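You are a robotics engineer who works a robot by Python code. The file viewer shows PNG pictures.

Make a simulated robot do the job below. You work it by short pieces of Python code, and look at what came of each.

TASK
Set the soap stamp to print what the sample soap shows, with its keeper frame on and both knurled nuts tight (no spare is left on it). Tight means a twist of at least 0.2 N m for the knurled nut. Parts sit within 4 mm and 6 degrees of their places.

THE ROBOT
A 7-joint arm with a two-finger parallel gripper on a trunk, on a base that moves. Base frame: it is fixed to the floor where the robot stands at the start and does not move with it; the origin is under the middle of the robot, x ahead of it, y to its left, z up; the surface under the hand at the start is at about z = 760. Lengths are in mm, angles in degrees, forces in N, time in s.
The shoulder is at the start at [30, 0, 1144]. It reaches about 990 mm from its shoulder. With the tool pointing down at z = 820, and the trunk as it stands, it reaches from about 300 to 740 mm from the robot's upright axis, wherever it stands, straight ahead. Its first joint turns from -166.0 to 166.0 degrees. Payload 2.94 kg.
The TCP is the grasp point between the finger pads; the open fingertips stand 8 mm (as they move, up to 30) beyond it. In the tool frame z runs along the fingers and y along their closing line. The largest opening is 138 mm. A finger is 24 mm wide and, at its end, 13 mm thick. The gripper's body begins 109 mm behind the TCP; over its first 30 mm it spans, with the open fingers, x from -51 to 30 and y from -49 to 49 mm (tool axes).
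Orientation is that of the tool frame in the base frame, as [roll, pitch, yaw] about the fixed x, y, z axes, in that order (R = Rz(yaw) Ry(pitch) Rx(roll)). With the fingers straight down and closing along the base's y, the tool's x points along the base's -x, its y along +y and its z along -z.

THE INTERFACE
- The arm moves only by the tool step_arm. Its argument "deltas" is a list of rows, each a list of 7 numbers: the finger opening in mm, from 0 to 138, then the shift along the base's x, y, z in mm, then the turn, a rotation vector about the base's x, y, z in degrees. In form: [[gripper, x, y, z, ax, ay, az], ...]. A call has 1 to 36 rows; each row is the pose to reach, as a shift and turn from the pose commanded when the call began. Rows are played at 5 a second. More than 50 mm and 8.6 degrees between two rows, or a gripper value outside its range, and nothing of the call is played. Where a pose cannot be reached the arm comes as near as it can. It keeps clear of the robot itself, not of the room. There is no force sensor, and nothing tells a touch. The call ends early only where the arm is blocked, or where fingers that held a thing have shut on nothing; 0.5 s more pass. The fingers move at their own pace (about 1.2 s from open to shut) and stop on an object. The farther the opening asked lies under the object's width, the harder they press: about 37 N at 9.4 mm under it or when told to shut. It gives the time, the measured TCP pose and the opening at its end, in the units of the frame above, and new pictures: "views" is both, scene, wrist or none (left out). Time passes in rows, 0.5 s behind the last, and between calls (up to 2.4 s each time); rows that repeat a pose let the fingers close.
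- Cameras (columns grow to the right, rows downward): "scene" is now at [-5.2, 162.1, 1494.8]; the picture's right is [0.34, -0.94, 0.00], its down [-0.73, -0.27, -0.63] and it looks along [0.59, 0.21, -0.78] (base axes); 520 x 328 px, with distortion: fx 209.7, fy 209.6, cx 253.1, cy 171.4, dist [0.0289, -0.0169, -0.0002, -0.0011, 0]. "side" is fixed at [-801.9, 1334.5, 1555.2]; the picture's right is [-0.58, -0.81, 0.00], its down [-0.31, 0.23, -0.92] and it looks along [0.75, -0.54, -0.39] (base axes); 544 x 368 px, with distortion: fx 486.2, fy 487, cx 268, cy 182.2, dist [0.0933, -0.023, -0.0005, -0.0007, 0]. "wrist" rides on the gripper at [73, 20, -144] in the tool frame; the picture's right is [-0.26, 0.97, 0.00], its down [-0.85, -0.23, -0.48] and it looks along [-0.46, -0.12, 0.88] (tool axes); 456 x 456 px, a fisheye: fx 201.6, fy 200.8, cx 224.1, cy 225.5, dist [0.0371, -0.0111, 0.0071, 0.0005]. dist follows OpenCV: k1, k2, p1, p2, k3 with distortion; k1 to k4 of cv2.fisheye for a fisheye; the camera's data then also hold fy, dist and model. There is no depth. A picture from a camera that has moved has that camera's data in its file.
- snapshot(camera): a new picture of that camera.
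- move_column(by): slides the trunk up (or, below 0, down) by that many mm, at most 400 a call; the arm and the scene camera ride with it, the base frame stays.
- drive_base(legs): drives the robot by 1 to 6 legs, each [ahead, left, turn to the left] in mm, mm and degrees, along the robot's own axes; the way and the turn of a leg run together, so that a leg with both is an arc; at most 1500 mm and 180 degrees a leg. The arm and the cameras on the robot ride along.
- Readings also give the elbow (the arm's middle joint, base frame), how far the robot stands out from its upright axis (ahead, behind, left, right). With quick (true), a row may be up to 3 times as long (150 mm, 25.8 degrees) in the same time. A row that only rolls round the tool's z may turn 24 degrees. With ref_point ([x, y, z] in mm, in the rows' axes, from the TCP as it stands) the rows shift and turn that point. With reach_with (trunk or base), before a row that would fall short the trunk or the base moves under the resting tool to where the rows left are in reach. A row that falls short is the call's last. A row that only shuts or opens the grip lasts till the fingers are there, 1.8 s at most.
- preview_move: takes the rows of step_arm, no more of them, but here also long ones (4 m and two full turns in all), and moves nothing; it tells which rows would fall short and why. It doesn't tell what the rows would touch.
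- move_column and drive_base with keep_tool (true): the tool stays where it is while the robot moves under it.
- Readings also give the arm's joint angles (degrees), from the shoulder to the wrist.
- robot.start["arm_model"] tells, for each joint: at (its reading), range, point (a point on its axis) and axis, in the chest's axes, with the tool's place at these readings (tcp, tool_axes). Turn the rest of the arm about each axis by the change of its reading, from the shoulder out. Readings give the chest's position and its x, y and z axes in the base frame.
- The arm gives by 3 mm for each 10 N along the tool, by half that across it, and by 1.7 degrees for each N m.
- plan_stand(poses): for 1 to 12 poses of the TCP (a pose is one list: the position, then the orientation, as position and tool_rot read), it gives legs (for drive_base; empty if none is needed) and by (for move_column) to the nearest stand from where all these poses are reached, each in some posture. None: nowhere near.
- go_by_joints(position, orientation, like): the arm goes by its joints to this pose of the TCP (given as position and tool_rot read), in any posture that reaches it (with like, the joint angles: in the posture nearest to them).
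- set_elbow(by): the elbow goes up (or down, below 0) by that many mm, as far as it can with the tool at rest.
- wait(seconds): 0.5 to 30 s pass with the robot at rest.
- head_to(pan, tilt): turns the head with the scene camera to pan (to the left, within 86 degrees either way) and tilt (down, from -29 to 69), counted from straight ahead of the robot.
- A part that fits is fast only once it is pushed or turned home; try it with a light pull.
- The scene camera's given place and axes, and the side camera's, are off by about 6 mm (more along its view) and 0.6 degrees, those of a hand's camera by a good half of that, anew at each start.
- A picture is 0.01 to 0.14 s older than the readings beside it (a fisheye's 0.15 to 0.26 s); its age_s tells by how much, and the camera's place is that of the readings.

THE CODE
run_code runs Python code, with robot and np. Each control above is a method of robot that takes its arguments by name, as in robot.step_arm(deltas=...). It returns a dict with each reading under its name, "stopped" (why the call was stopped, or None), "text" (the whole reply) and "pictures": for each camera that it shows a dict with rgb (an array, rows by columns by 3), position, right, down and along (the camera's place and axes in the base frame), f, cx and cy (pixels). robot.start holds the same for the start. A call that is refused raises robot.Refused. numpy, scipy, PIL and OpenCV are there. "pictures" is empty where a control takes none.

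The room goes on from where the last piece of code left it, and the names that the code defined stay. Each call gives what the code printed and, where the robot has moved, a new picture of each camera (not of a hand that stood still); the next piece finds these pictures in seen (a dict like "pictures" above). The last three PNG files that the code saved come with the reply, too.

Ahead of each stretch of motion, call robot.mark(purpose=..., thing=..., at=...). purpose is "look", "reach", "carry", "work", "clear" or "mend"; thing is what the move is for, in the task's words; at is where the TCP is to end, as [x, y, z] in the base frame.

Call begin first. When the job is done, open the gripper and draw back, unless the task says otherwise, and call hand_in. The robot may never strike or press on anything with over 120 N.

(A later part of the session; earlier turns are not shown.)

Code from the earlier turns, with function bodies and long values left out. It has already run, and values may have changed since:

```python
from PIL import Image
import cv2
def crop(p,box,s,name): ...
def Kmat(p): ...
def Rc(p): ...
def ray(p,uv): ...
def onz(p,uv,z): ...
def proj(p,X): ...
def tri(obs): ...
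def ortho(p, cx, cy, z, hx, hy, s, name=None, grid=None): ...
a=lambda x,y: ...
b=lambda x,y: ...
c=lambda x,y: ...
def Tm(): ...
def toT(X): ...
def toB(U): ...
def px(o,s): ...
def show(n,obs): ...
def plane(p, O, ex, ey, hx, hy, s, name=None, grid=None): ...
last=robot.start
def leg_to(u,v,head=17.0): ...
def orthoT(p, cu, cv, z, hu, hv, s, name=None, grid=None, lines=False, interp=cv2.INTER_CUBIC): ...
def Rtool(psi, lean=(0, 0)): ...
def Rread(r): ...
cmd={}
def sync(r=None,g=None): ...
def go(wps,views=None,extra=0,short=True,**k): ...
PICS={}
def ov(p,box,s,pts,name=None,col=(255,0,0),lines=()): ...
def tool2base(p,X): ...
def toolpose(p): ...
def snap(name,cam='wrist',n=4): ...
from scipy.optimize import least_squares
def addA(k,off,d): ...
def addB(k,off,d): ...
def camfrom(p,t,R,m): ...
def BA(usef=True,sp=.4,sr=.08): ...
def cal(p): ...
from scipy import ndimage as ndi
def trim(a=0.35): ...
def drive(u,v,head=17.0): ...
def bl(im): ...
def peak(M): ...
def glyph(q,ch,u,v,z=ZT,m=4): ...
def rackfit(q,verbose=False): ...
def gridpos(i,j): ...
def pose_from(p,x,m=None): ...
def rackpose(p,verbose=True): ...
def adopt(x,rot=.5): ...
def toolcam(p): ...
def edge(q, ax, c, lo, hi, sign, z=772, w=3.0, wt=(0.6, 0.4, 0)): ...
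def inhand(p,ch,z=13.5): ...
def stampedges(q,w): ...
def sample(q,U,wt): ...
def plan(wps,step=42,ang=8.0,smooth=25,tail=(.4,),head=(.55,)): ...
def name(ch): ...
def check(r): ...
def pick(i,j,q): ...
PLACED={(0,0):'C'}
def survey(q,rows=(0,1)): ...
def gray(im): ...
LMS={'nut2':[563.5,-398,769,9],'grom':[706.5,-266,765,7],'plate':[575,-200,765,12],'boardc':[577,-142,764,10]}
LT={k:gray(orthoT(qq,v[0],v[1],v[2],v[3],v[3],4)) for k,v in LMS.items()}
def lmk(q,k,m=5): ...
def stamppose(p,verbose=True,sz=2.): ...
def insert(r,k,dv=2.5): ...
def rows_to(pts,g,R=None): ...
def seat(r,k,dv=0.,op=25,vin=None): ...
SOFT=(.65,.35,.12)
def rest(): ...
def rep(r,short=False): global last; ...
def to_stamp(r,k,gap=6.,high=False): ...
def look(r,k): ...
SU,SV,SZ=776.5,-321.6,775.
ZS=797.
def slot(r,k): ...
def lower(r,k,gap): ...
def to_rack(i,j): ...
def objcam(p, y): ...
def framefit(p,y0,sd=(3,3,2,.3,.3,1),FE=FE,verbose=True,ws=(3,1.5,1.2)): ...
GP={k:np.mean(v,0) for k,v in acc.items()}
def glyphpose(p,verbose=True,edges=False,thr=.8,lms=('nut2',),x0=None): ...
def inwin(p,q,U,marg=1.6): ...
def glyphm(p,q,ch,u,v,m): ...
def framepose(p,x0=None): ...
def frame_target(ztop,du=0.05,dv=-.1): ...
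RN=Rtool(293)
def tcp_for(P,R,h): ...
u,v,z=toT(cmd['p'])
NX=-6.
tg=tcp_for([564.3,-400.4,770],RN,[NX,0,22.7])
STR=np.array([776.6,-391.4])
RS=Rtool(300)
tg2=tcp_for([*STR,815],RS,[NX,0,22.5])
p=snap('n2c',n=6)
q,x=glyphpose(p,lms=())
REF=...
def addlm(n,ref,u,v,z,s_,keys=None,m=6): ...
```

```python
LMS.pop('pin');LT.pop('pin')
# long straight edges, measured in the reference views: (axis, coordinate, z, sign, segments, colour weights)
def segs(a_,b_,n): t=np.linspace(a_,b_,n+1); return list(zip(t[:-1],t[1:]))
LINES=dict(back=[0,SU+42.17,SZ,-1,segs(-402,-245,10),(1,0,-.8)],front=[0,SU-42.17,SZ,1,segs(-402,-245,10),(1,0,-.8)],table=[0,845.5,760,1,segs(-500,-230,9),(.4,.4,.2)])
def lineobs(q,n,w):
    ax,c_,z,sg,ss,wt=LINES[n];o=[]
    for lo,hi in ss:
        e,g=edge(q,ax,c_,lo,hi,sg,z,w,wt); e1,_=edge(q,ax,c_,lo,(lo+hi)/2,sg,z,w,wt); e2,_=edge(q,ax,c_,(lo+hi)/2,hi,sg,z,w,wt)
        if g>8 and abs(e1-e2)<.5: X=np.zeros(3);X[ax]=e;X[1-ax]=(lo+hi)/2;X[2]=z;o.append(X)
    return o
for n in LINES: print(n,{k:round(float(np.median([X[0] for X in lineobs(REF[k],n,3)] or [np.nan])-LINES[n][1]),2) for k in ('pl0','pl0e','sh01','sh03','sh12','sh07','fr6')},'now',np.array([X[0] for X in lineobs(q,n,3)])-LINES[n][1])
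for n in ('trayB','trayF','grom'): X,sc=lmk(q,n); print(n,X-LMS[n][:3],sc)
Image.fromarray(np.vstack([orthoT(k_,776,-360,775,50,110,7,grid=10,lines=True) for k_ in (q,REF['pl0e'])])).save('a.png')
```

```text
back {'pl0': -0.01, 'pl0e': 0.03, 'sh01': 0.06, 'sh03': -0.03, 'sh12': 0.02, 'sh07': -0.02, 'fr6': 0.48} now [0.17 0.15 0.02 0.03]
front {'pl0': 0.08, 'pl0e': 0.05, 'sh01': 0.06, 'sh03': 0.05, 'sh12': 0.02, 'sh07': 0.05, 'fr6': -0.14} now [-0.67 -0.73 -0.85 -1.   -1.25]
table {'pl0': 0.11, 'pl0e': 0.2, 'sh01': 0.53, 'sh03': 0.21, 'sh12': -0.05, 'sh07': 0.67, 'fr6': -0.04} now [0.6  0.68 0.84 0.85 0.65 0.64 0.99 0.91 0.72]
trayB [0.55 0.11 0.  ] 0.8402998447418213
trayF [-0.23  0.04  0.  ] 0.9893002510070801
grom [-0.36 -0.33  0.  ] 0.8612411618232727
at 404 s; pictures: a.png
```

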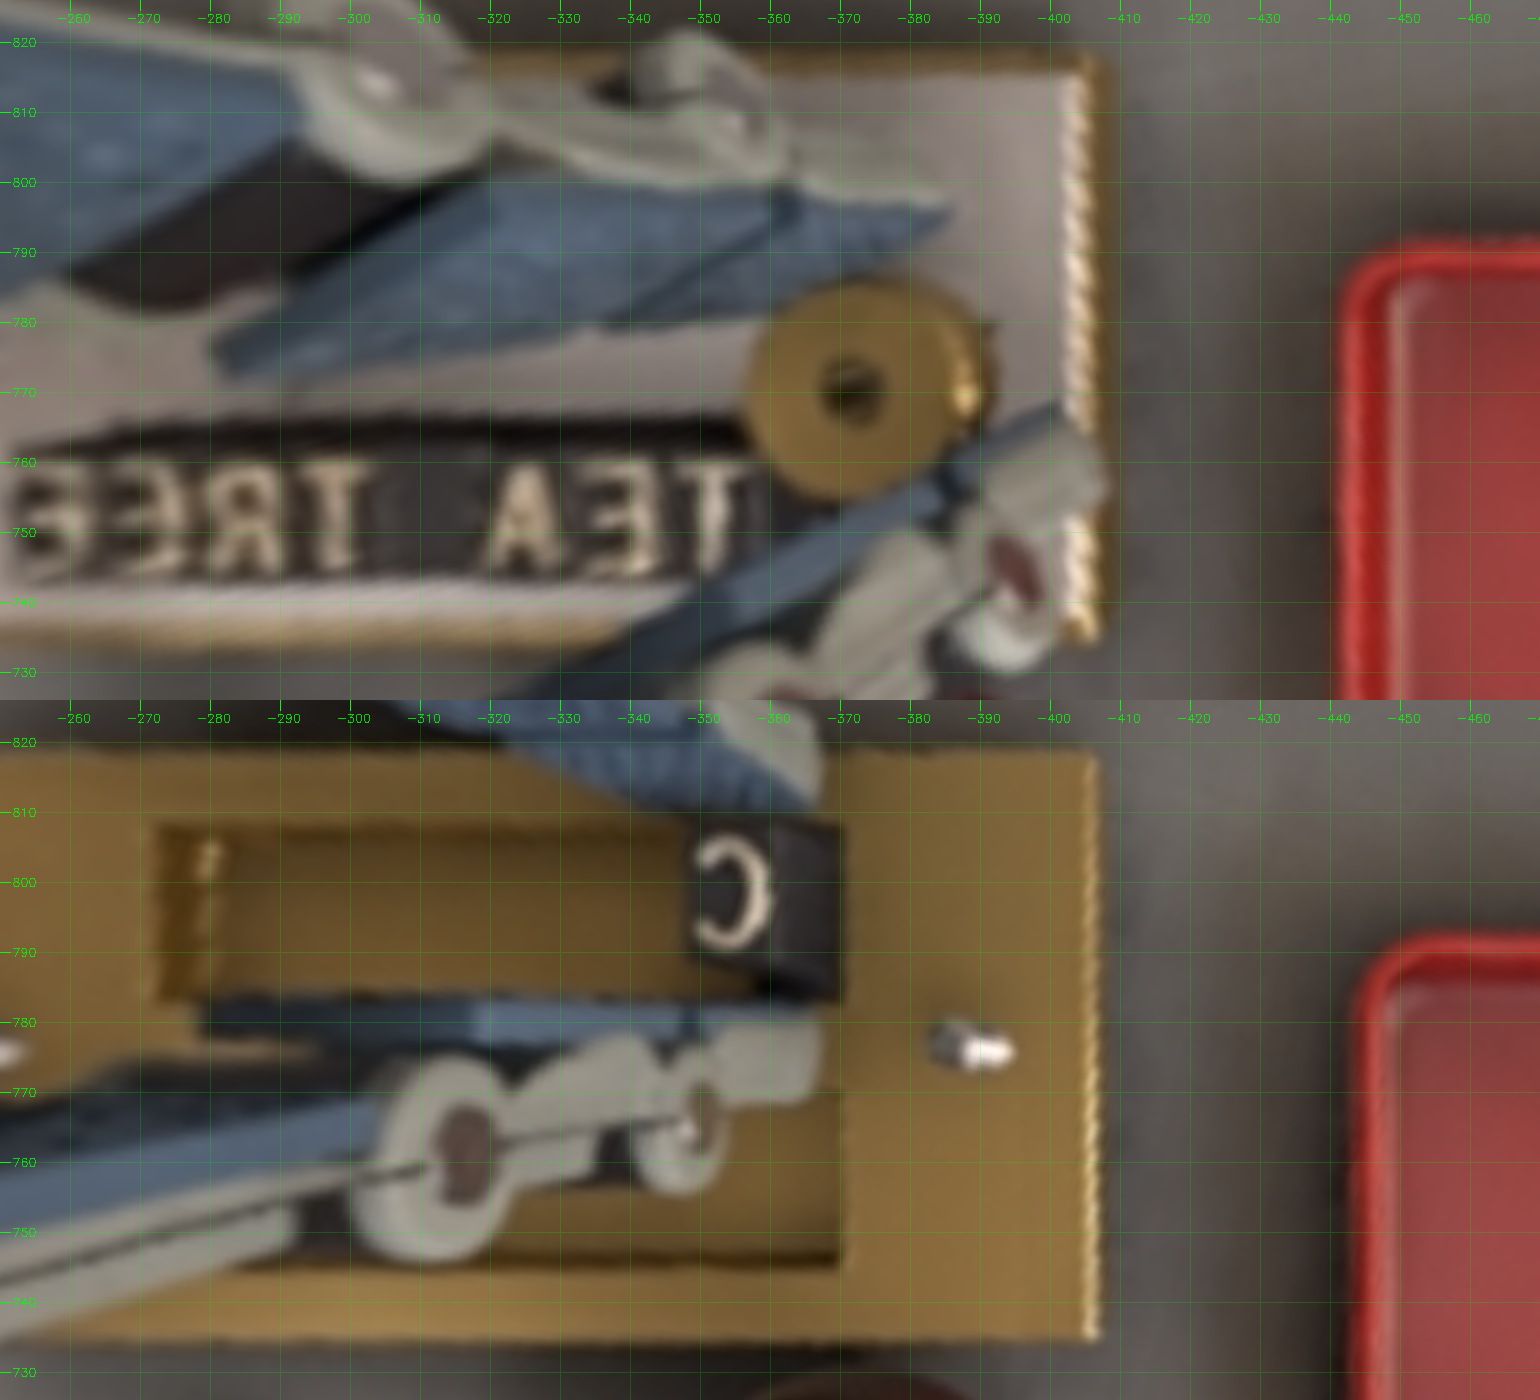

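```python
LINES['table'][1]=845.7
def nutpose(p,verbose=True,lms=('trayB','trayF','grom'),lines=('back','front','table'),useg=True):
    x=np.zeros(6)
    for m_ in (5,2):
        q=pose_from(p,x);G=[];L=[]
        for k,g0 in GP.items():
            g,sc=glyph(q,PLACED[k],*g0,ZS,m=m_)
            if sc>.8 and useg: G.append((np.r_[g0,ZS],proj(q,toB([*g,ZS]))[0],.2 if sc>.92 else .45))
        ng=len(G)
        for n in lms:
            X,sc=lmk(q,n,m_+1)
            if sc>.85 and np.abs(X-LMS[n][:3]).max()<m_+.9: G.append((np.array(LMS[n][:3],float),proj(q,toB(X))[0],.25 if sc>.95 else .5))
        for n in lines:
            for X in lineobs(q,n,m_): L.append((LINES[n][1],X[2],proj(q,toB(X))[0]))
        def f(x):
            q=pose_from(p,x)
            return np.r_[np.ravel([(toT(onz(q,u_,X[2]))[0]-X)[:2]/s_ for X,u_,s_ in G]),[(toT(onz(q,u_,z))[0,0]-c_)/.4 for c_,z,u_ in L],x[:2]/3,x[2]/3,x[3:5]/.25,x[5]/1.]
        x=least_squares(f,x,loss='soft_l1').x
    q=pose_from(p,x)
    if verbose: print('fit n',ng,len(G)-ng,len(L),'x',x,'chi',round(float(np.sqrt(np.mean(f(x)[:-6]**2))),2),'tcp',toT(q['t']))
    return q,x
def nutcentre(q,u,v,z,m=5):
    # dark bore in the brass top
    s=8;h_=m+7; im=gray(orthoT(q,u,v,z,h_,h_,s)); yy,xx=np.mgrid[:14*s,:14*s]; r=np.hypot(yy-7*s+.5,xx-7*s+.5)/s
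    T=(1/(1+np.exp(-(r-3.8)/.4))).astype(np.float32)
    med=np.median(im[m*s:-m*s,m*s:-m*s]); im=np.clip(im,med*.72,med*1.05)
    x_,y_,sc=peak(cv2.matchTemplate(im,T,cv2.TM_CCOEFF_NORMED)); return np.array([u+m-y_/s,v+m-x_/s,z]),sc
def nutinhand(p,h):
    q=pose_from(p,np.zeros(6)); c0=toT(q['t']+q['R'].apply(h)); X,sc=nutcentre(q,*c0)
    return q['R'].inv().apply(toB(X)-q['t']),sc
p=PICS['n2c']; q,x=nutpose(p); hN,sc=nutinhand(p,[-6,0,22.5]); print(hN,sc,toT(q['t']+q['R'].apply(hN))-[*STR,0]); adopt(x)
z0=last['position'][2]
rows_to([tcp_for([*STR,z_],RS,hN) for z_ in (812,809,806.5,804.5,803)],19,RS); rest(); print(z0-last['position'][2],last['tool_rot'])
p=snap('n2d',n=6); q,x=nutpose(p); h2,sc=nutinhand(p,hN); print(h2,sc,toT(q['t']+q['R'].apply(hN))-[*STR,0])
crop(p,(170,150,290,270),8,'b.png')
```

```text
fit n 5 2 18 x [-0.32  0.35 -0.22 -0.    0.12  0.15] chi 0.98 tcp [ 779.21 -396.25  837.17]
[-6.39  0.37 22.5 ] 0.9611667394638062 [ -0.97   0.49 814.68]
11.600000000000023 [-179.9, 0.0, -42.7]
fit n 4 2 17 x [-0.06  0.93 -0.86  0.13  0.12  0.25] chi 1.02 tcp [ 780.06 -395.82  824.64]
[-6.3   0.31 22.5 ] 0.9477150440216064 [ -0.13   0.96 802.16]
at 406 s; pictures: scene, wrist, side, b.png
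```

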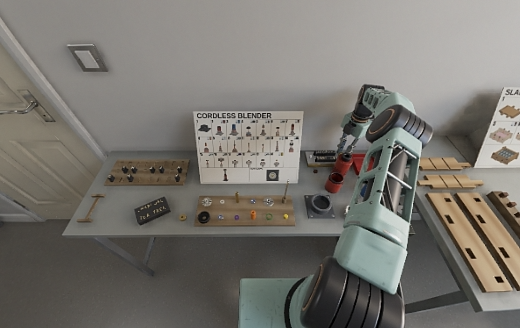

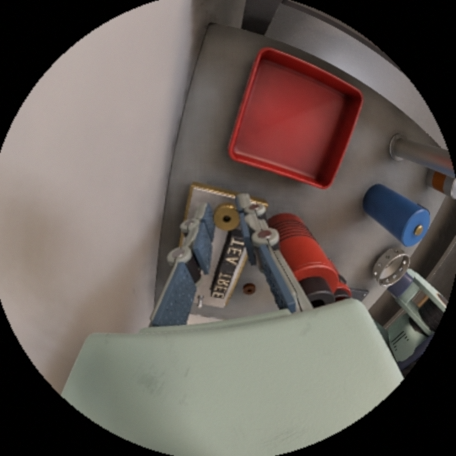

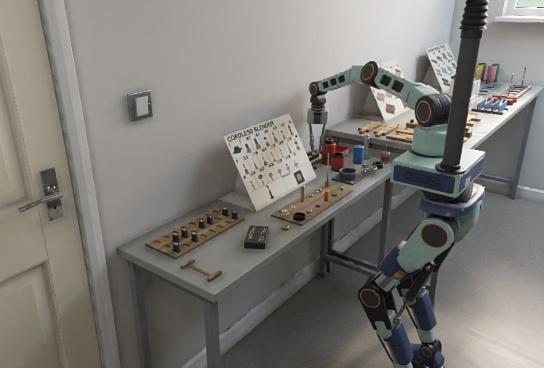

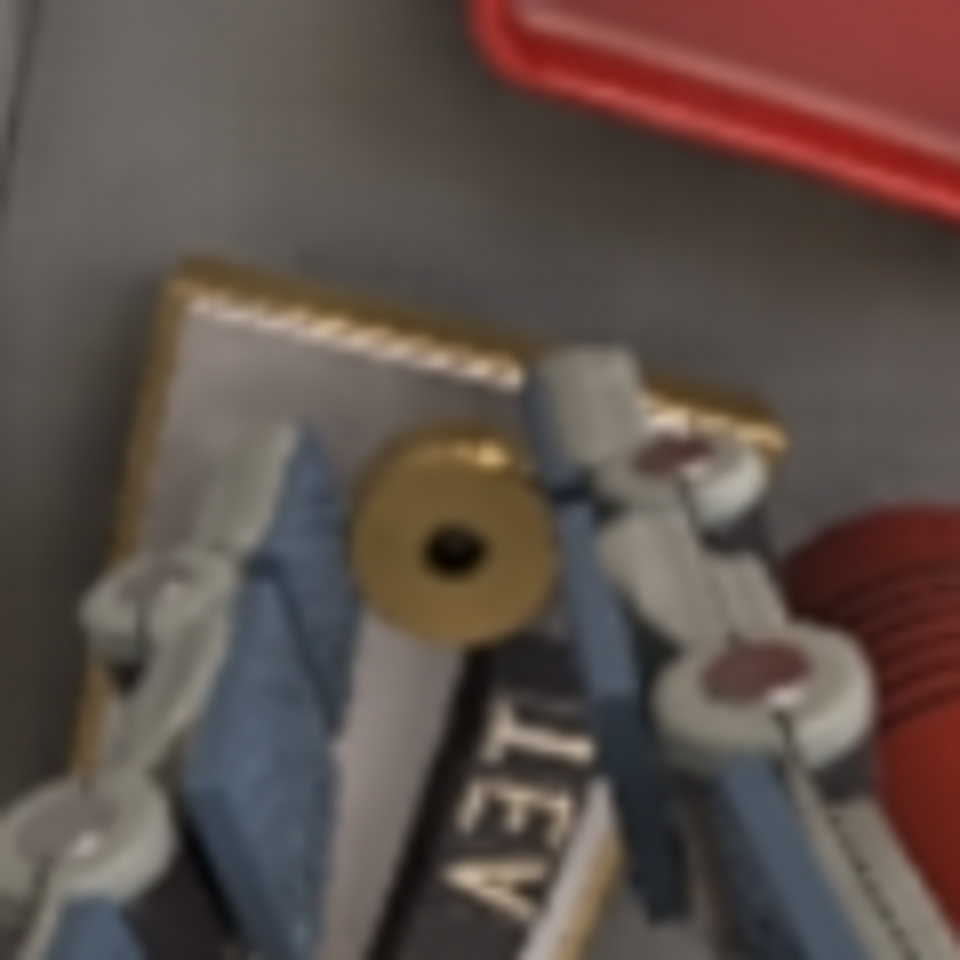

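```python
adopt(x*[.5,.5,.7,0,0,0])
for zt in (798,794):
    z0=last['position'][2]
    rows_to([tcp_for([*STR,z_],RS,hN) for z_ in (zt+2,zt)],19,RS); rest(); print(z0-last['position'][2],last['tool_rot'],last['chest axes'][2])
    p=snap('n2e%d'%zt,n=6); q,x=nutpose(p); h2,sc=nutinhand(p,hN); print(h2,sc,toT(q['t']+q['R'].apply(hN))-[*STR,0])
    if x[2]>1.5: break
crop(p,(170,150,290,270),8,'b.png')
```

```text
4.399999999999977 [-179.9, 0.0, -42.7] [0.0, 0.0, 1.0]
fit n 5 1 17 x [-0.14  0.23  0.52 -0.05 -0.04  0.25] chi 0.91 tcp [ 779.98 -396.53  821.02]
[-6.29  0.28 22.5 ] 0.8175796866416931 [ -0.14   0.19 798.51]
3.400000000000091 [-179.9, 0.1, -42.7] [-0.0003, 0.0001, 1.0]
fit n 5 3 17 x [-0.29  0.64  0.88  0.05  0.04  0.2 ] chi 0.96 tcp [ 779.83 -396.11  817.38]
[-5.92  0.06 22.5 ] 0.6746099591255188 [ -0.32   0.65 794.89]
at 408 s; pictures: scene, wrist, side, b.png
```

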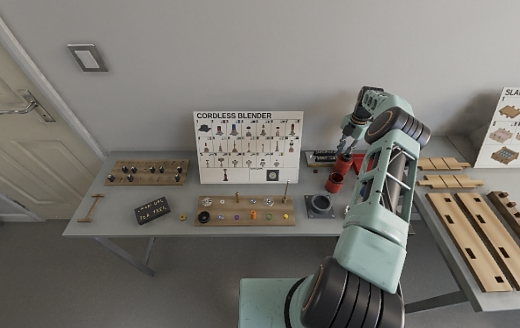

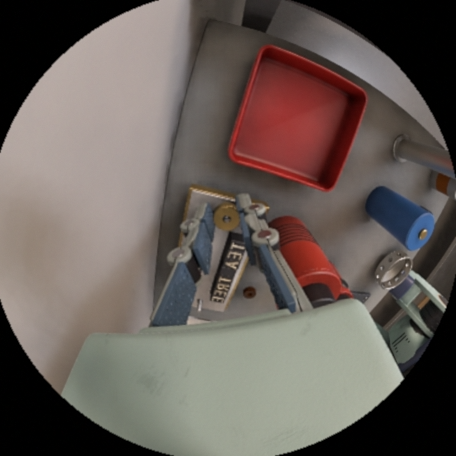

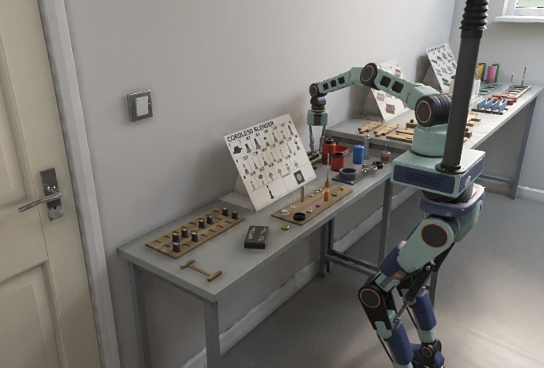

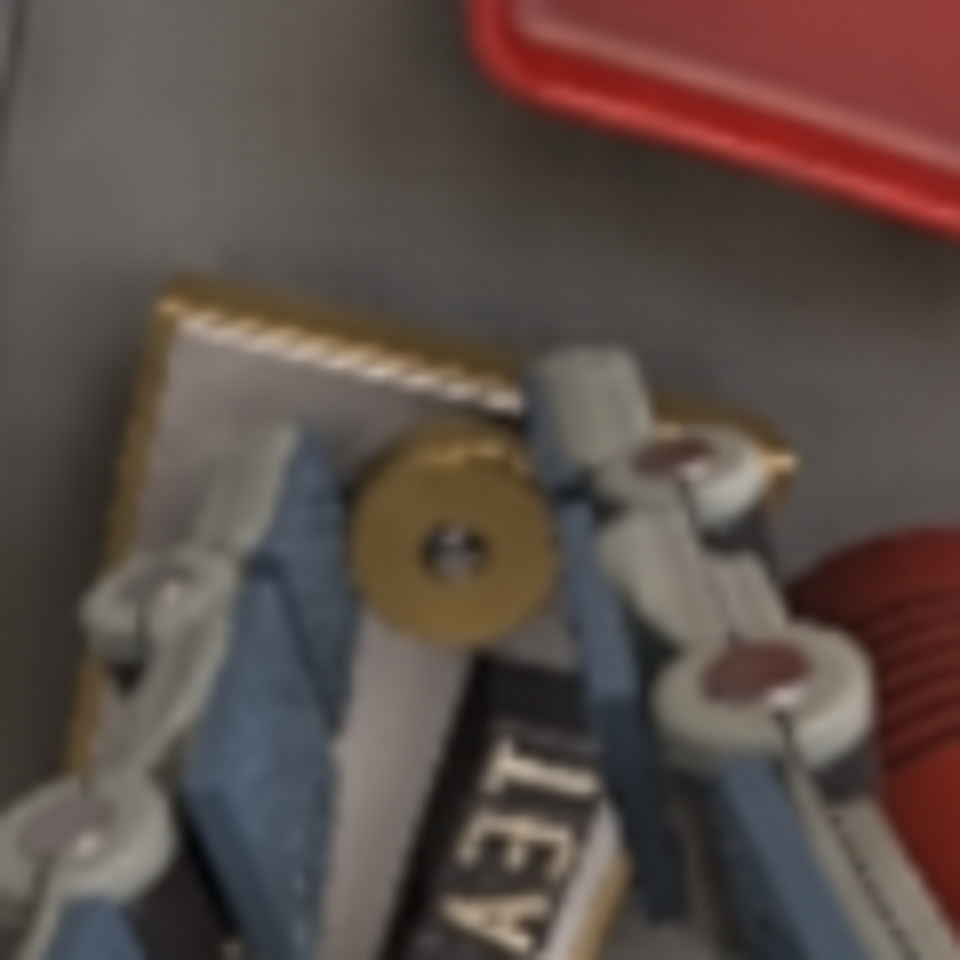

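```python
def play(seq):
    # seq: (tcp uvz, R, grip)
    rows=[[float(g),*map(float,toB(p_)-cmd['p']),*map(float,np.degrees((R*cmd['R'].inv()).as_rotvec()))] for p_,R,g in seq]
    r=rep(robot.step_arm(deltas=rows),True); cmd.update(p=toB(seq[-1][0]),R=seq[-1][1],g=seq[-1][2]); check(r); return r
def arc(C,h,a0,a1,z0,z1,g,n=3):
    return [(tcp_for([*C,z0+(z1-z0)*(i+1)/n],Rtool(a0+(a1-a0)*(i+1)/n),h),Rtool(a0+(a1-a0)*(i+1)/n),g) for i in range(n)]
def state(tag):
    e=np.degrees((Rread(last)*cmd['R'].inv()).as_rotvec())
    print(tag,'t',last['time_s'],'pos err',toT(np.array(last['position'])-cmd['p']),'rot err',toT(e),'w',last['width'],'chest',last['chest axes'][2],'j7',last['joint angles'][6])
state('before')
robot.mark(purpose='work',thing='knurled nut',at=list(toB(tcp_for([*STR,789],Rtool(240),hN))))
try: play(arc(STR,hN,300,240,794,793,19))
except robot.Refused as e: print(e)
rest(); state('after')
p=snap('n2f',n=6); q,x=nutpose(p,lms=('trayB','trayF','grom')); print(toT(q['t']+q['R'].apply(hN))-[*STR,0])
crop(p,(170,150,290,270),8,'b.png')
```

```text
before t 408.3 pos err [-0.6   0.53  1.3 ] rot err [ 0.14 -0.04  0.3 ] w 24.7 chest [-0.0003, 0.0001, 1.0] j7 -135.8
row 1 steps farther than a row can; nothing moved
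after t 408.8 pos err [-0.6   0.53  1.3 ] rot err [ 0.14 -0.04  0.3 ] w 24.7 chest [-0.0003, 0.0001, 1.0] j7 -135.8
fit n 5 3 17 x [-0.28  0.64  0.89  0.05  0.05  0.21] chi 0.96 tcp [ 779.84 -396.11  817.39]
[ -0.32   0.65 794.89]
at 409 s; pictures: scene, wrist, side, b.png
```

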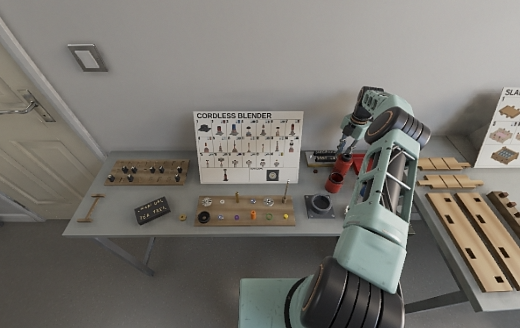

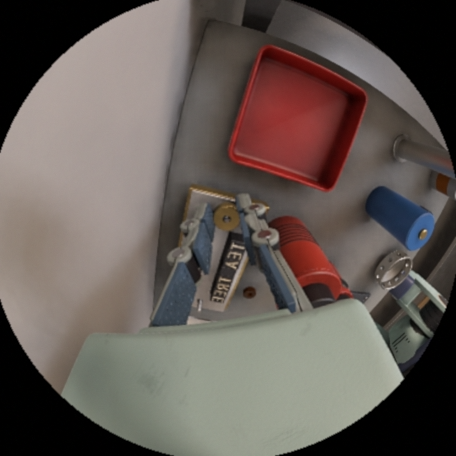

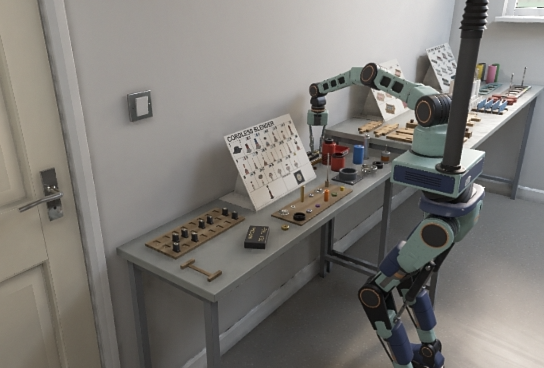

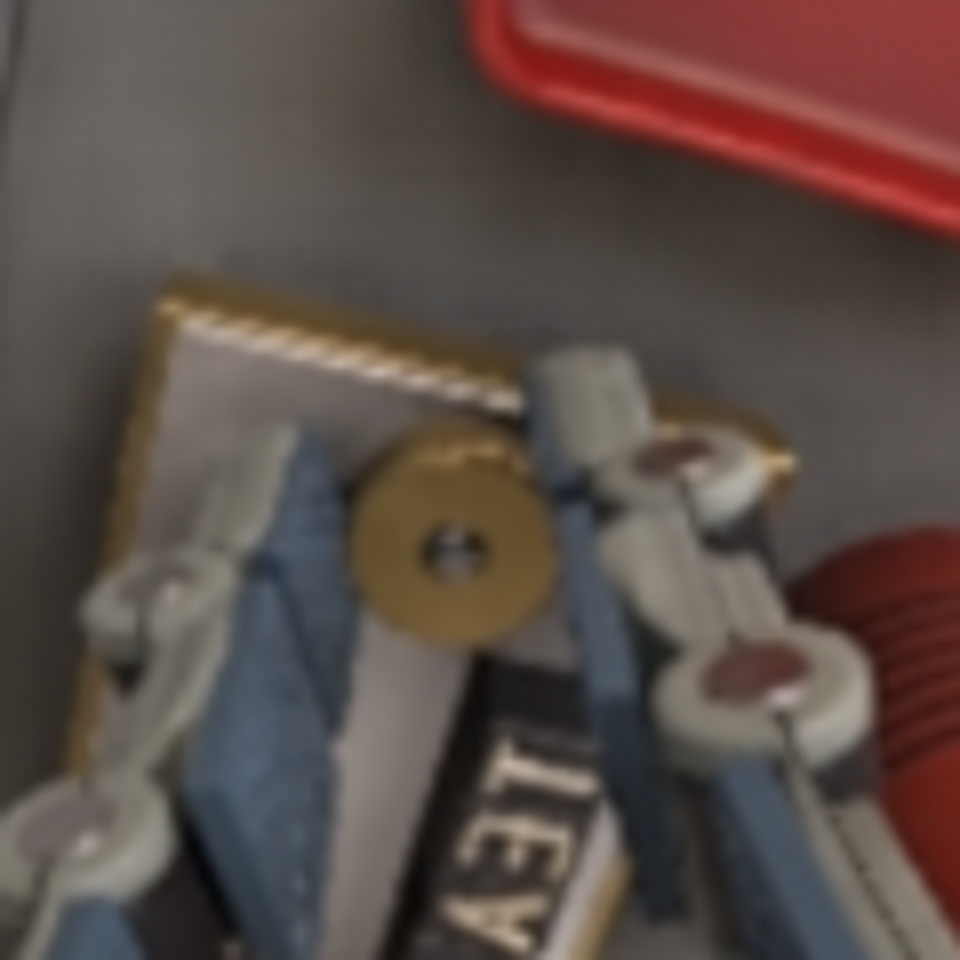

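```python
play(arc(STR,hN,300,240,794,792.7,19,n=8))
rest(); state('after')
p=snap('n2f',n=6); q,x=nutpose(p,lms=('trayB','trayF','grom')); print(toT(q['t']+q['R'].apply(hN))-[*STR,0])
Image.fromarray(np.hstack([plane(toolcam(PICS[k]),[-5,0,22.5],[0,1,0],[1,0,0],20,25,14,grid=5) for k in ('n2e798','n2e794','n2f')])).save('a.png')
orthoT(q,776,-350,779,60,90,8,'b.png',grid=10)
```

```text
after t 411.5 pos err [-1.23 -0.51  3.3 ] rot err [ 0.09 -0.05  0.  ] w 24.7 chest [-0.0004, 0.0002, 1.0] j7 -78.6
fit n 5 1 11 x [-0.59 -0.35  3.34  0.11 -0.38 -0.27] chi 0.94 tcp [ 773.13 -397.48  818.54]
[ -0.42  -0.32 796.07]
at 411 s; pictures: scene, wrist, side, a.png, b.png
```

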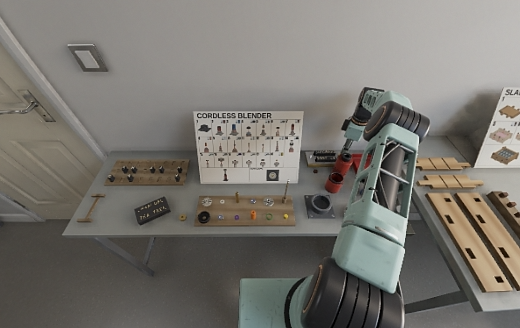

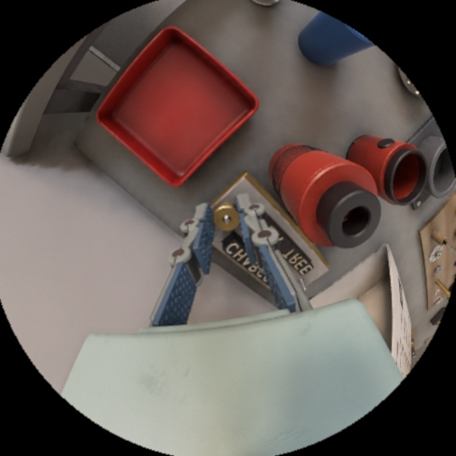

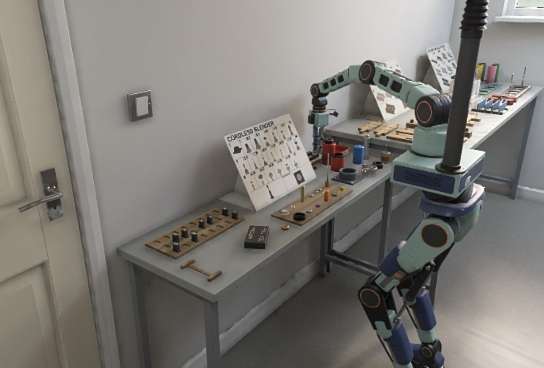

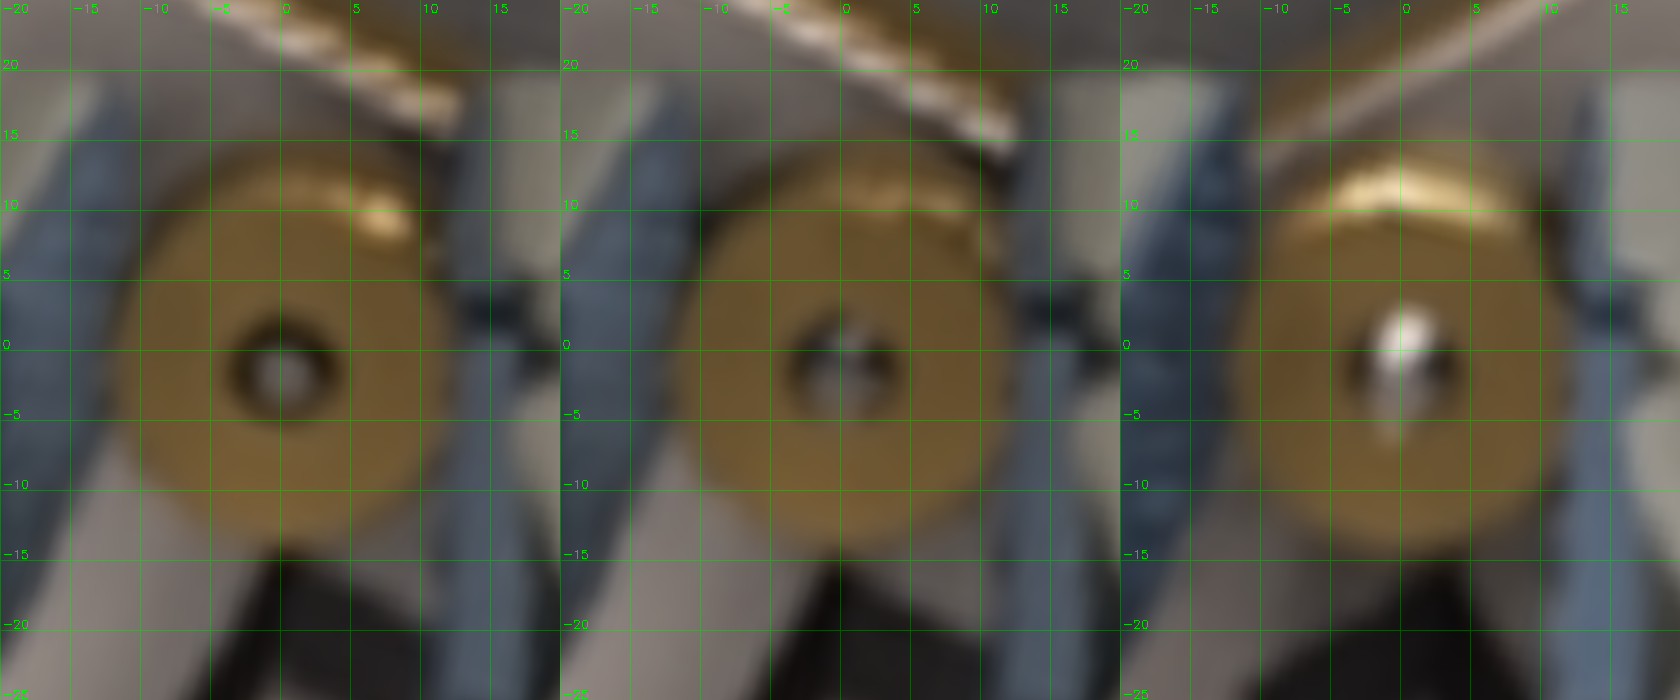

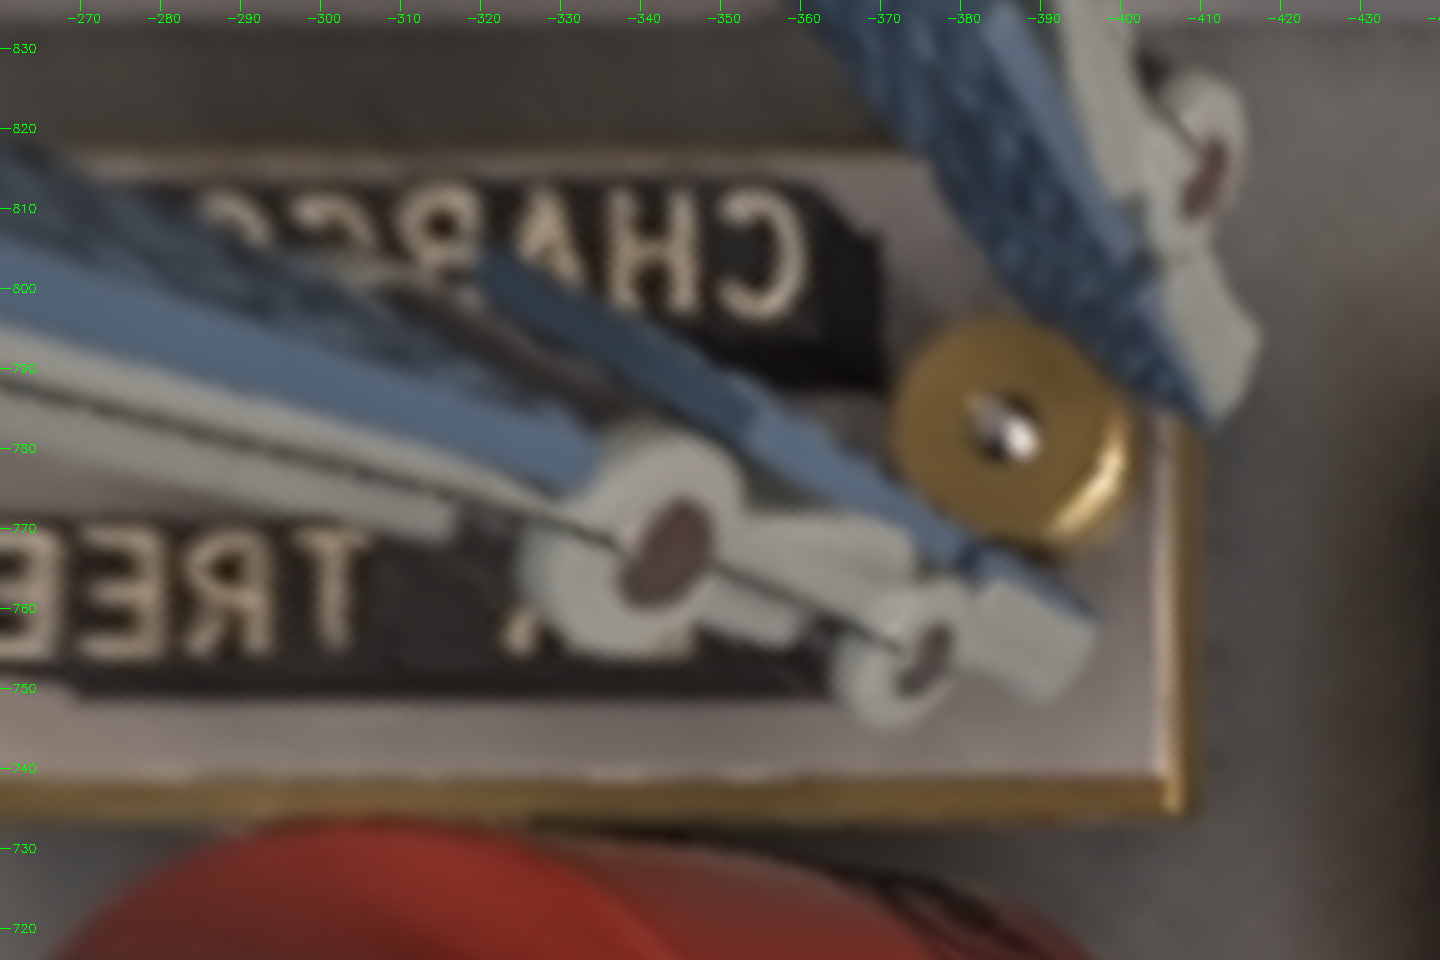

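```python
def nutz(q,C,z0=793.):
    # height of the nut's top from the far half of its rim, the axis being the stud's
    z=z0
    for it in range(3):
        cam=toT(q['position']); a0=np.arctan2(C[1]-cam[1],C[0]-cam[0]); P=[]
        for a_ in a0+np.radians(np.arange(-55,56,10)):
            d=np.arange(9,16.01,.1); aa=a_+np.radians(np.linspace(-4,4,5))
            U=np.stack([C[0]+d[:,None]*np.cos(aa),C[1]+d[:,None]*np.sin(aa),np.full((len(d),5),z)],-1)
            g=-ndi.gaussian_filter1d(sample(q,U,(1,0,-1)).mean(1),4,order=1,mode='nearest'); i=int(np.argmax(g))
            if 0<i<len(d)-1: P.append((a_-a0,d[i]))
        P=np.array(P); s=least_squares(lambda s:(12.5+s[0]*np.cos(P[:,0])+s[1]*np.sin(P[:,0])-P[:,1])/.2,[0,0],loss='soft_l1').x
        z+=s[0]*(cam[2]-z)/np.hypot(*(C-cam[:2]))
    return round(float(z),2),round(float(s[1]),2)
for k in ('n2d','n2e798','n2e794','n2f'): print(k,nutz(nutpose(PICS[k],False)[0],STR,797))
NS=[0]
def stroke(C,hx,aA,aB,zt,g=20,dz=-.3,op=32,n=8,fit=True,**kw):
    h=np.array([hx,.25,0.]); zc=toT(cmd['p'])[2]
    seq=[(toT(cmd['p']),cmd['R'],op)]+arc(C,h,aB,aA,zc,zt,op,n)
    seq+=[(seq[-1][0],seq[-1][1],g)]+arc(C,h,aA,aB,zt,zt+dz,g,n)
    play(seq); NS[0]+=1; state('stroke %d'%NS[0])
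    p=snap('k%d'%NS[0],n=3); q,x=nutpose(p,**kw); print('   nut z',nutz(q,C),'axis in tool',q['R'].inv().apply(toB([*C,792])-q['t'])[:2])
    return q,x
for i in range(3): q,x=stroke(STR,-6.3,300,240,815.5)
Image.fromarray(np.hstack([orthoT(nutpose(PICS[k],False)[0],*STR,793,22,22,10,grid=5) for k in ('n2f','k1','k2','k3')])).save('a.png')
```

```text
n2d (803.9, 0.06)
n2e798 (798.68, 0.09)
n2e794 (796.15, 0.03)
n2f (795.7, 0.08)
stroke 1 t 416.3 pos err [-1.18 -0.33  1.8 ] rot err [-0.05 -0.09  0.1 ] w 26.0 chest [-0.0001, 0.0001, 1.0] j7 -78.6
fit n 4 1 16 x [-0.58 -0.79  1.42 -0.22 -0.72  2.73] chi 0.79 tcp [ 773.09 -397.77  816.62]
   nut z (795.53, 0.28) axis in tool [-7.21  0.12]
stroke 2 t 421.3 pos err [-1.29 -0.72  2.1 ] rot err [-0.05 -0.09  0.1 ] w 25.6 chest [0.0, 0.0, 1.0] j7 -78.1
fit n 5 1 12 x [-0.85 -1.24  2.09 -0.06 -0.32  0.02] chi 0.78 tcp [ 772.82 -398.22  817.29]
   nut z (795.47, 0.03) axis in tool [-7.75  0.27]
stroke 3 t 426.1 pos err [-1.45 -0.88  1.2 ] rot err [-0.12  0.19 -0.2 ] w 24.8 chest [-0.0001, -0.0002, 1.0] j7 -78.1
fit n 5 1 12 x [-0.87 -1.59  1.92 -0.03 -0.17  1.64] chi 0.85 tcp [ 772.79 -398.57  817.12]
   nut z (795.05, -0.09) axis in tool [-8.1   0.13]
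at 426 s; pictures: scene, wrist, side, a.png
```

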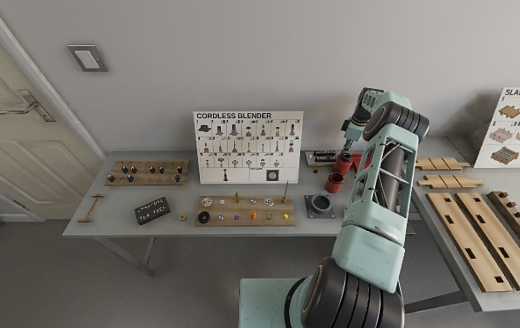

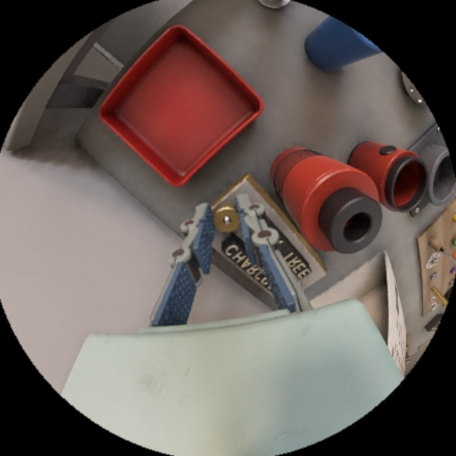

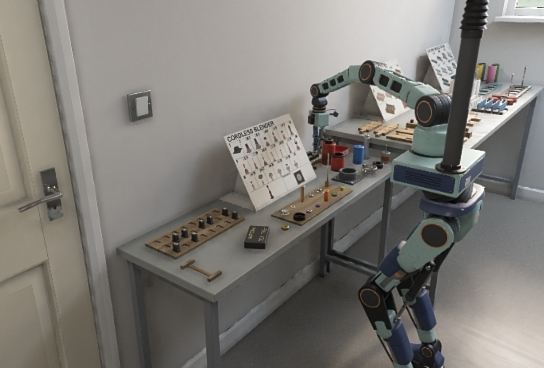

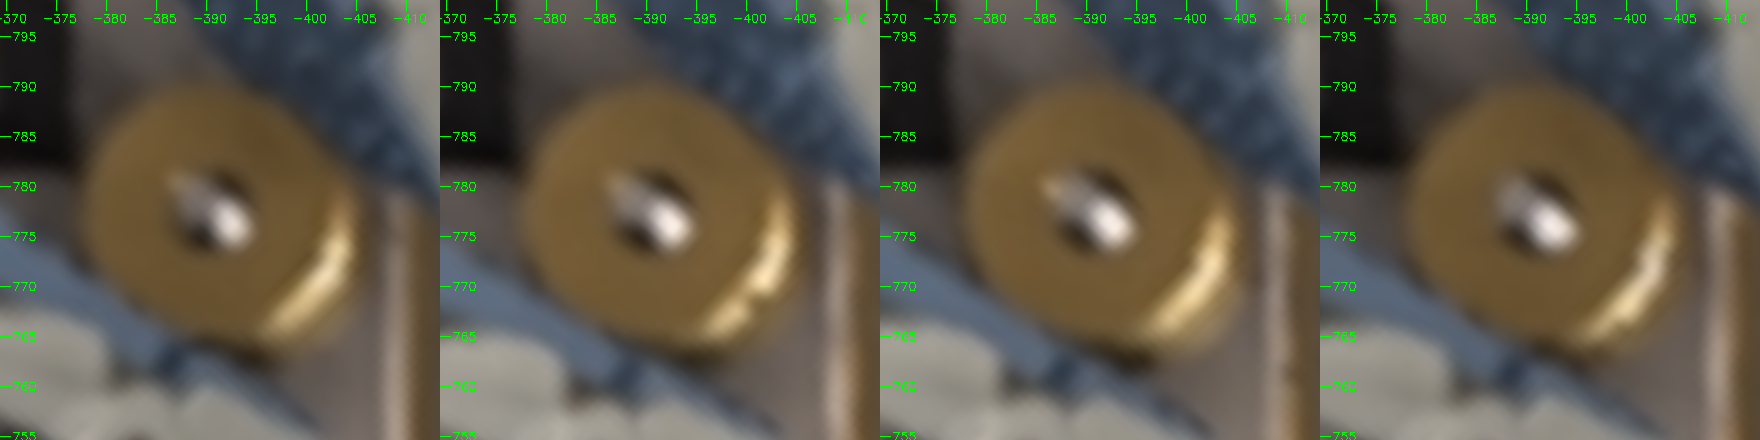

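```python
ZH=[]
def stroke(C,hx,aA,aB,zt,g=20,dz=-.3,op=32,n=8,**kw):
    h=np.array([hx,.25,0.]); zc=toT(cmd['p'])[2]
    a0=np.degrees(np.arctan2(*toT(cmd['R'].apply([1,0,0]))[[1,0]]))%360
    seq=[(toT(cmd['p']),cmd['R'],op)]+arc(C,h,a0,aA,zc,zt,op,max(n,int(np.ceil(abs(aA-a0)/8.3))))
    seq+=[(seq[-1][0],seq[-1][1],g)]+arc(C,h,aA,aB,zt,zt+dz,g,n)
    play(seq); NS[0]+=1
    e=np.degrees((Rread(last)*cmd['R'].inv()).as_rotvec())[2]
    p=snap('k%d'%NS[0],n=3); q,x=nutpose(p,False,**kw); z,_=nutz(q,C); ZH.append(z)
    print('stroke',NS[0],'lag %.1f'%e,'w',last['width'],'chest',last['chest axes'][2][:2],'x',x,'nut z',z,'axis',q['R'].inv().apply(toB([*C,792])-q['t'])[:2])
    cmd['p']=cmd['p']+toB(x[:3]*.3)
    return q,e,z
cmd['p']=cmd['p']+toB([-.6,-.9,1.5])
z=795.
for i in range(7):
    q,e,z=stroke(STR,-6.8,301.5,238.5,max(812,np.mean(ZH[-2:] or [795])+20.5))
    if e>.8: break
orthoT(q,776,-350,779,60,90,8,'b.png',grid=10)
```

```text
stroke 4 lag -0.1 w 26.0 chest [0.0, 0.0] x [-0.07 -0.33 -0.25 -0.21 -0.26  2.27] nut z 794.95 axis [-7.15  0.21]
stroke 5 lag -0.0 w 26.0 chest [0.0001, 0.0002] x [-0.51 -0.45  0.68 -0.1  -0.29 -0.37] nut z 794.92 axis [-7.42  0.23]
stroke 6 lag -0.3 w 25.5 chest [-0.0001, 0.0] x [-0.55 -0.64  0.52  0.16 -0.45  1.26] nut z 794.49 axis [-7.48  0.07]
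stroke 7 lag 0.1 w 24.6 chest [-0.0004, 0.0] x [-0.42 -0.57  0.43  0.1  -0.22  0.47] nut z 794.1 axis [-7.43  0.18]
stroke 8 lag 0.1 w 25.7 chest [-0.0004, 0.0] x [-0.25 -0.89  0.58 -0.27 -0.15  2.99] nut z 794.19 axis [-7.77  0.21]
stroke 9 lag 0.0 w 26.0 chest [-0.0001, -0.0001] x [-0.72 -0.77 -0.26 -0.18 -0.36 -0.2 ] nut z 794.03 axis [-7.82  0.22]
stroke 10 lag 0.1 w 24.6 chest [0.0, -0.0002] x [ 0.09 -0.06 -0.23 -0.18 -0.49  3.08] nut z 794.04 axis [-6.77  0.19]
at 461 s; pictures: scene, wrist, side, b.png
```

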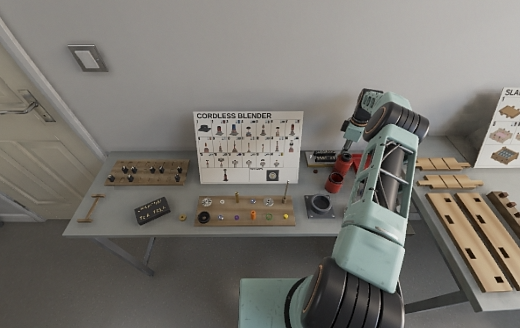

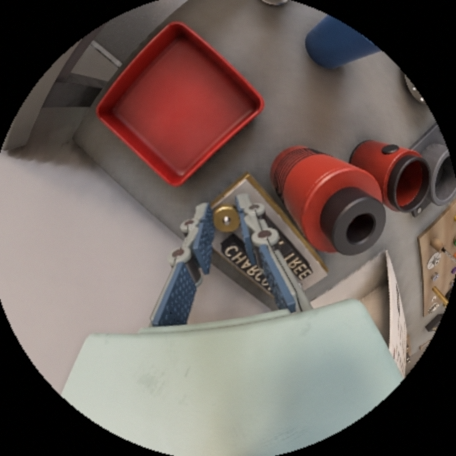

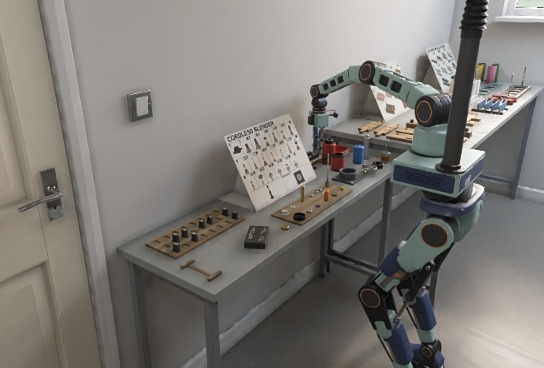

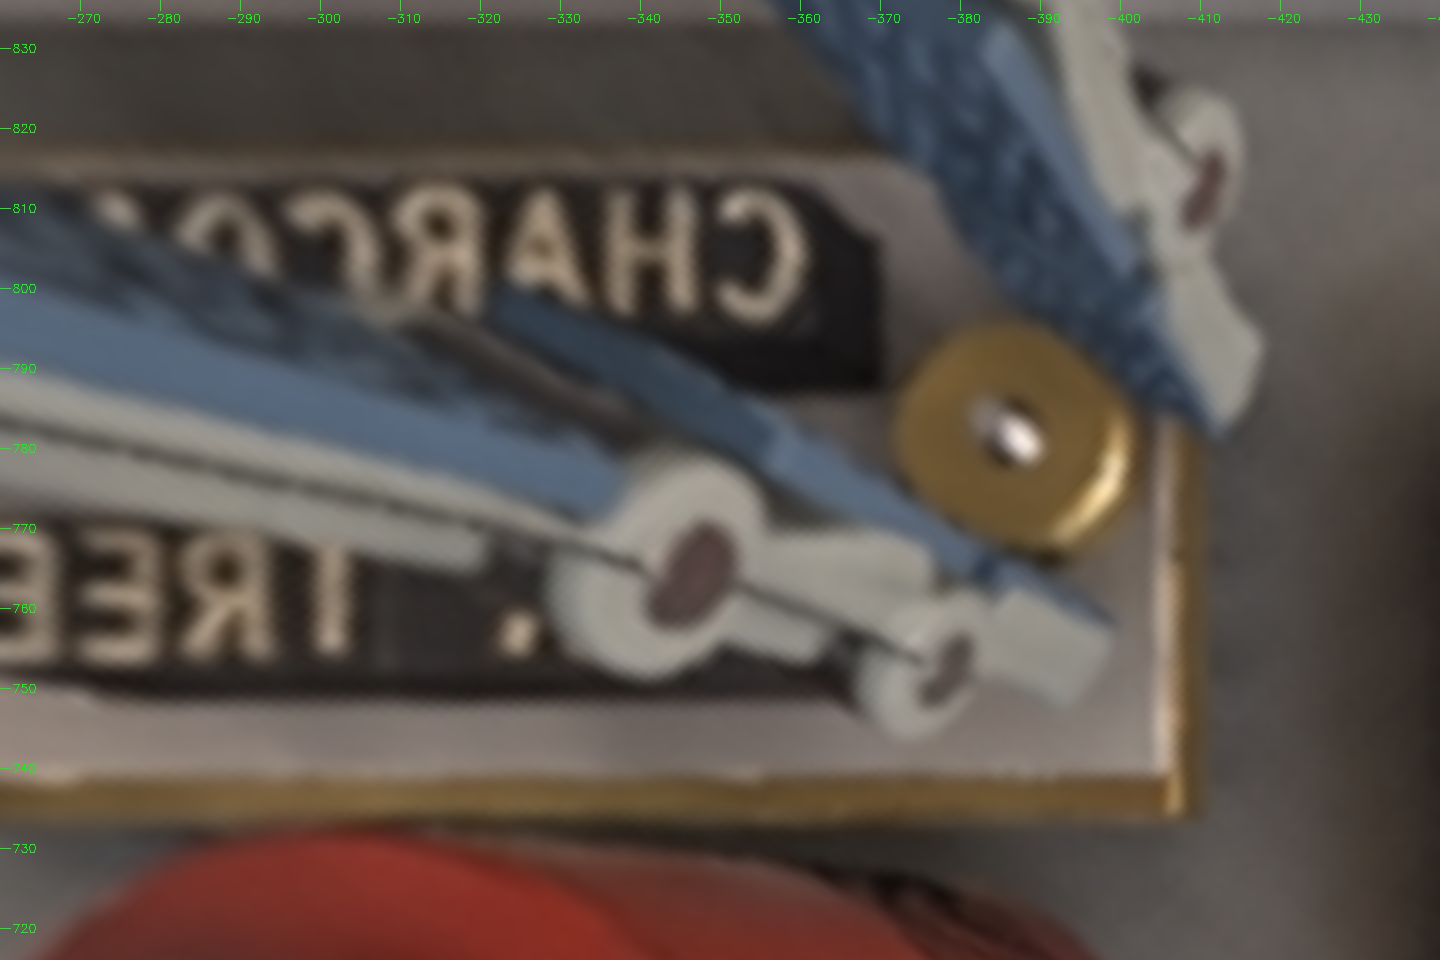

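```python
for i in range(14):
    q,e,z=stroke(STR,-6.8,302.5,237.5,max(812,np.mean(ZH[-2:])+20.7),dz=-.2)
    if e>.45: break
orthoT(q,776,-350,779,60,90,8,'b.png',grid=10)
```

```text
stroke 11 lag 0.1 w 25.6 chest [-0.0002, -0.0002] x [-0.48 -0.73  0.43 -0.23 -0.38  1.21] nut z 793.7 axis [-7.67  0.25]
stroke 12 lag -0.0 w 26.1 chest [-0.0003, -0.0001] x [-0.34 -0.9  -0.46 -0.   -0.25  2.79] nut z 793.47 axis [-7.71  0.15]
stroke 13 lag -0.1 w 26.1 chest [0.0, -0.0002] x [-0.38 -0.49 -0.38 -0.21 -0.35 -0.1 ] nut z 793.31 axis [-7.41  0.37]
stroke 14 lag 0.3 w 25.6 chest [0.0002, -0.0002] x [ 0.09  0.01 -0.73  0.03 -0.36  2.15] nut z 793.13 axis [-6.67  0.17]
stroke 15 lag 0.1 w 24.8 chest [-0.0001, 0.0] x [ 0.22  0.34 -0.39 -0.19 -0.31  1.08] nut z 792.93 axis [-6.39  0.27]
stroke 16 lag 0.0 w 25.6 chest [-0.0001, 0.0] x [ 0.23  0.35 -0.64 -0.09 -0.48  1.26] nut z 792.61 axis [-6.32  0.29]
stroke 17 lag 0.2 w 26.0 chest [0.0, -0.0002] x [ 0.16 -0.2  -0.33 -0.07 -0.44  2.82] nut z 792.56 axis [-6.84  0.3 ]
stroke 18 lag 0.1 w 26.0 chest [0.0002, -0.0002] x [ 0.02 -0.24  0.31 -0.27 -0.41  2.83] nut z 792.16 axis [-7.01  0.24]
stroke 19 lag -0.0 w 25.2 chest [0.0002, -0.0002] x [-0.21  0.35  0.36 -0.65 -0.82  0.89] nut z 792.29 axis [-6.66  0.17]
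stroke 20 lag 0.0 w 25.2 chest [-0.0002, -0.0003] x [-0.56 -0.34 -0.3  -0.41 -0.73 -0.16] nut z 791.64 axis [-7.37  0.28]
stroke 21 lag 0.4 w 25.6 chest [-0.0002, -0.0003] x [ 0.01 -0.5   0.56 -0.22 -0.37  2.61] nut z 791.48 axis [-7.23  0.36]
stroke 22 lag 0.2 w 26.2 chest [0.0001, 0.0] x [ 0.3  -0.11 -0.3  -0.13 -0.6   2.75] nut z 791.62 axis [-6.68  0.44]
stroke 23 lag 0.2 w 26.2 chest [-0.0001, 0.0001] x [ 0.82  1.44 -0.16 -0.22 -0.82 -0.01] nut z 791.4 axis [-5.05  0.45]
stroke 24 lag 0.3 w 26.2 chest [0.0, 0.0] x [ 0.25  0.45 -0.25 -0.37 -0.67 -0.01] nut z 791.7 axis [-6.26  0.48]
at 529 s; pictures: scene, wrist, side, b.png
```

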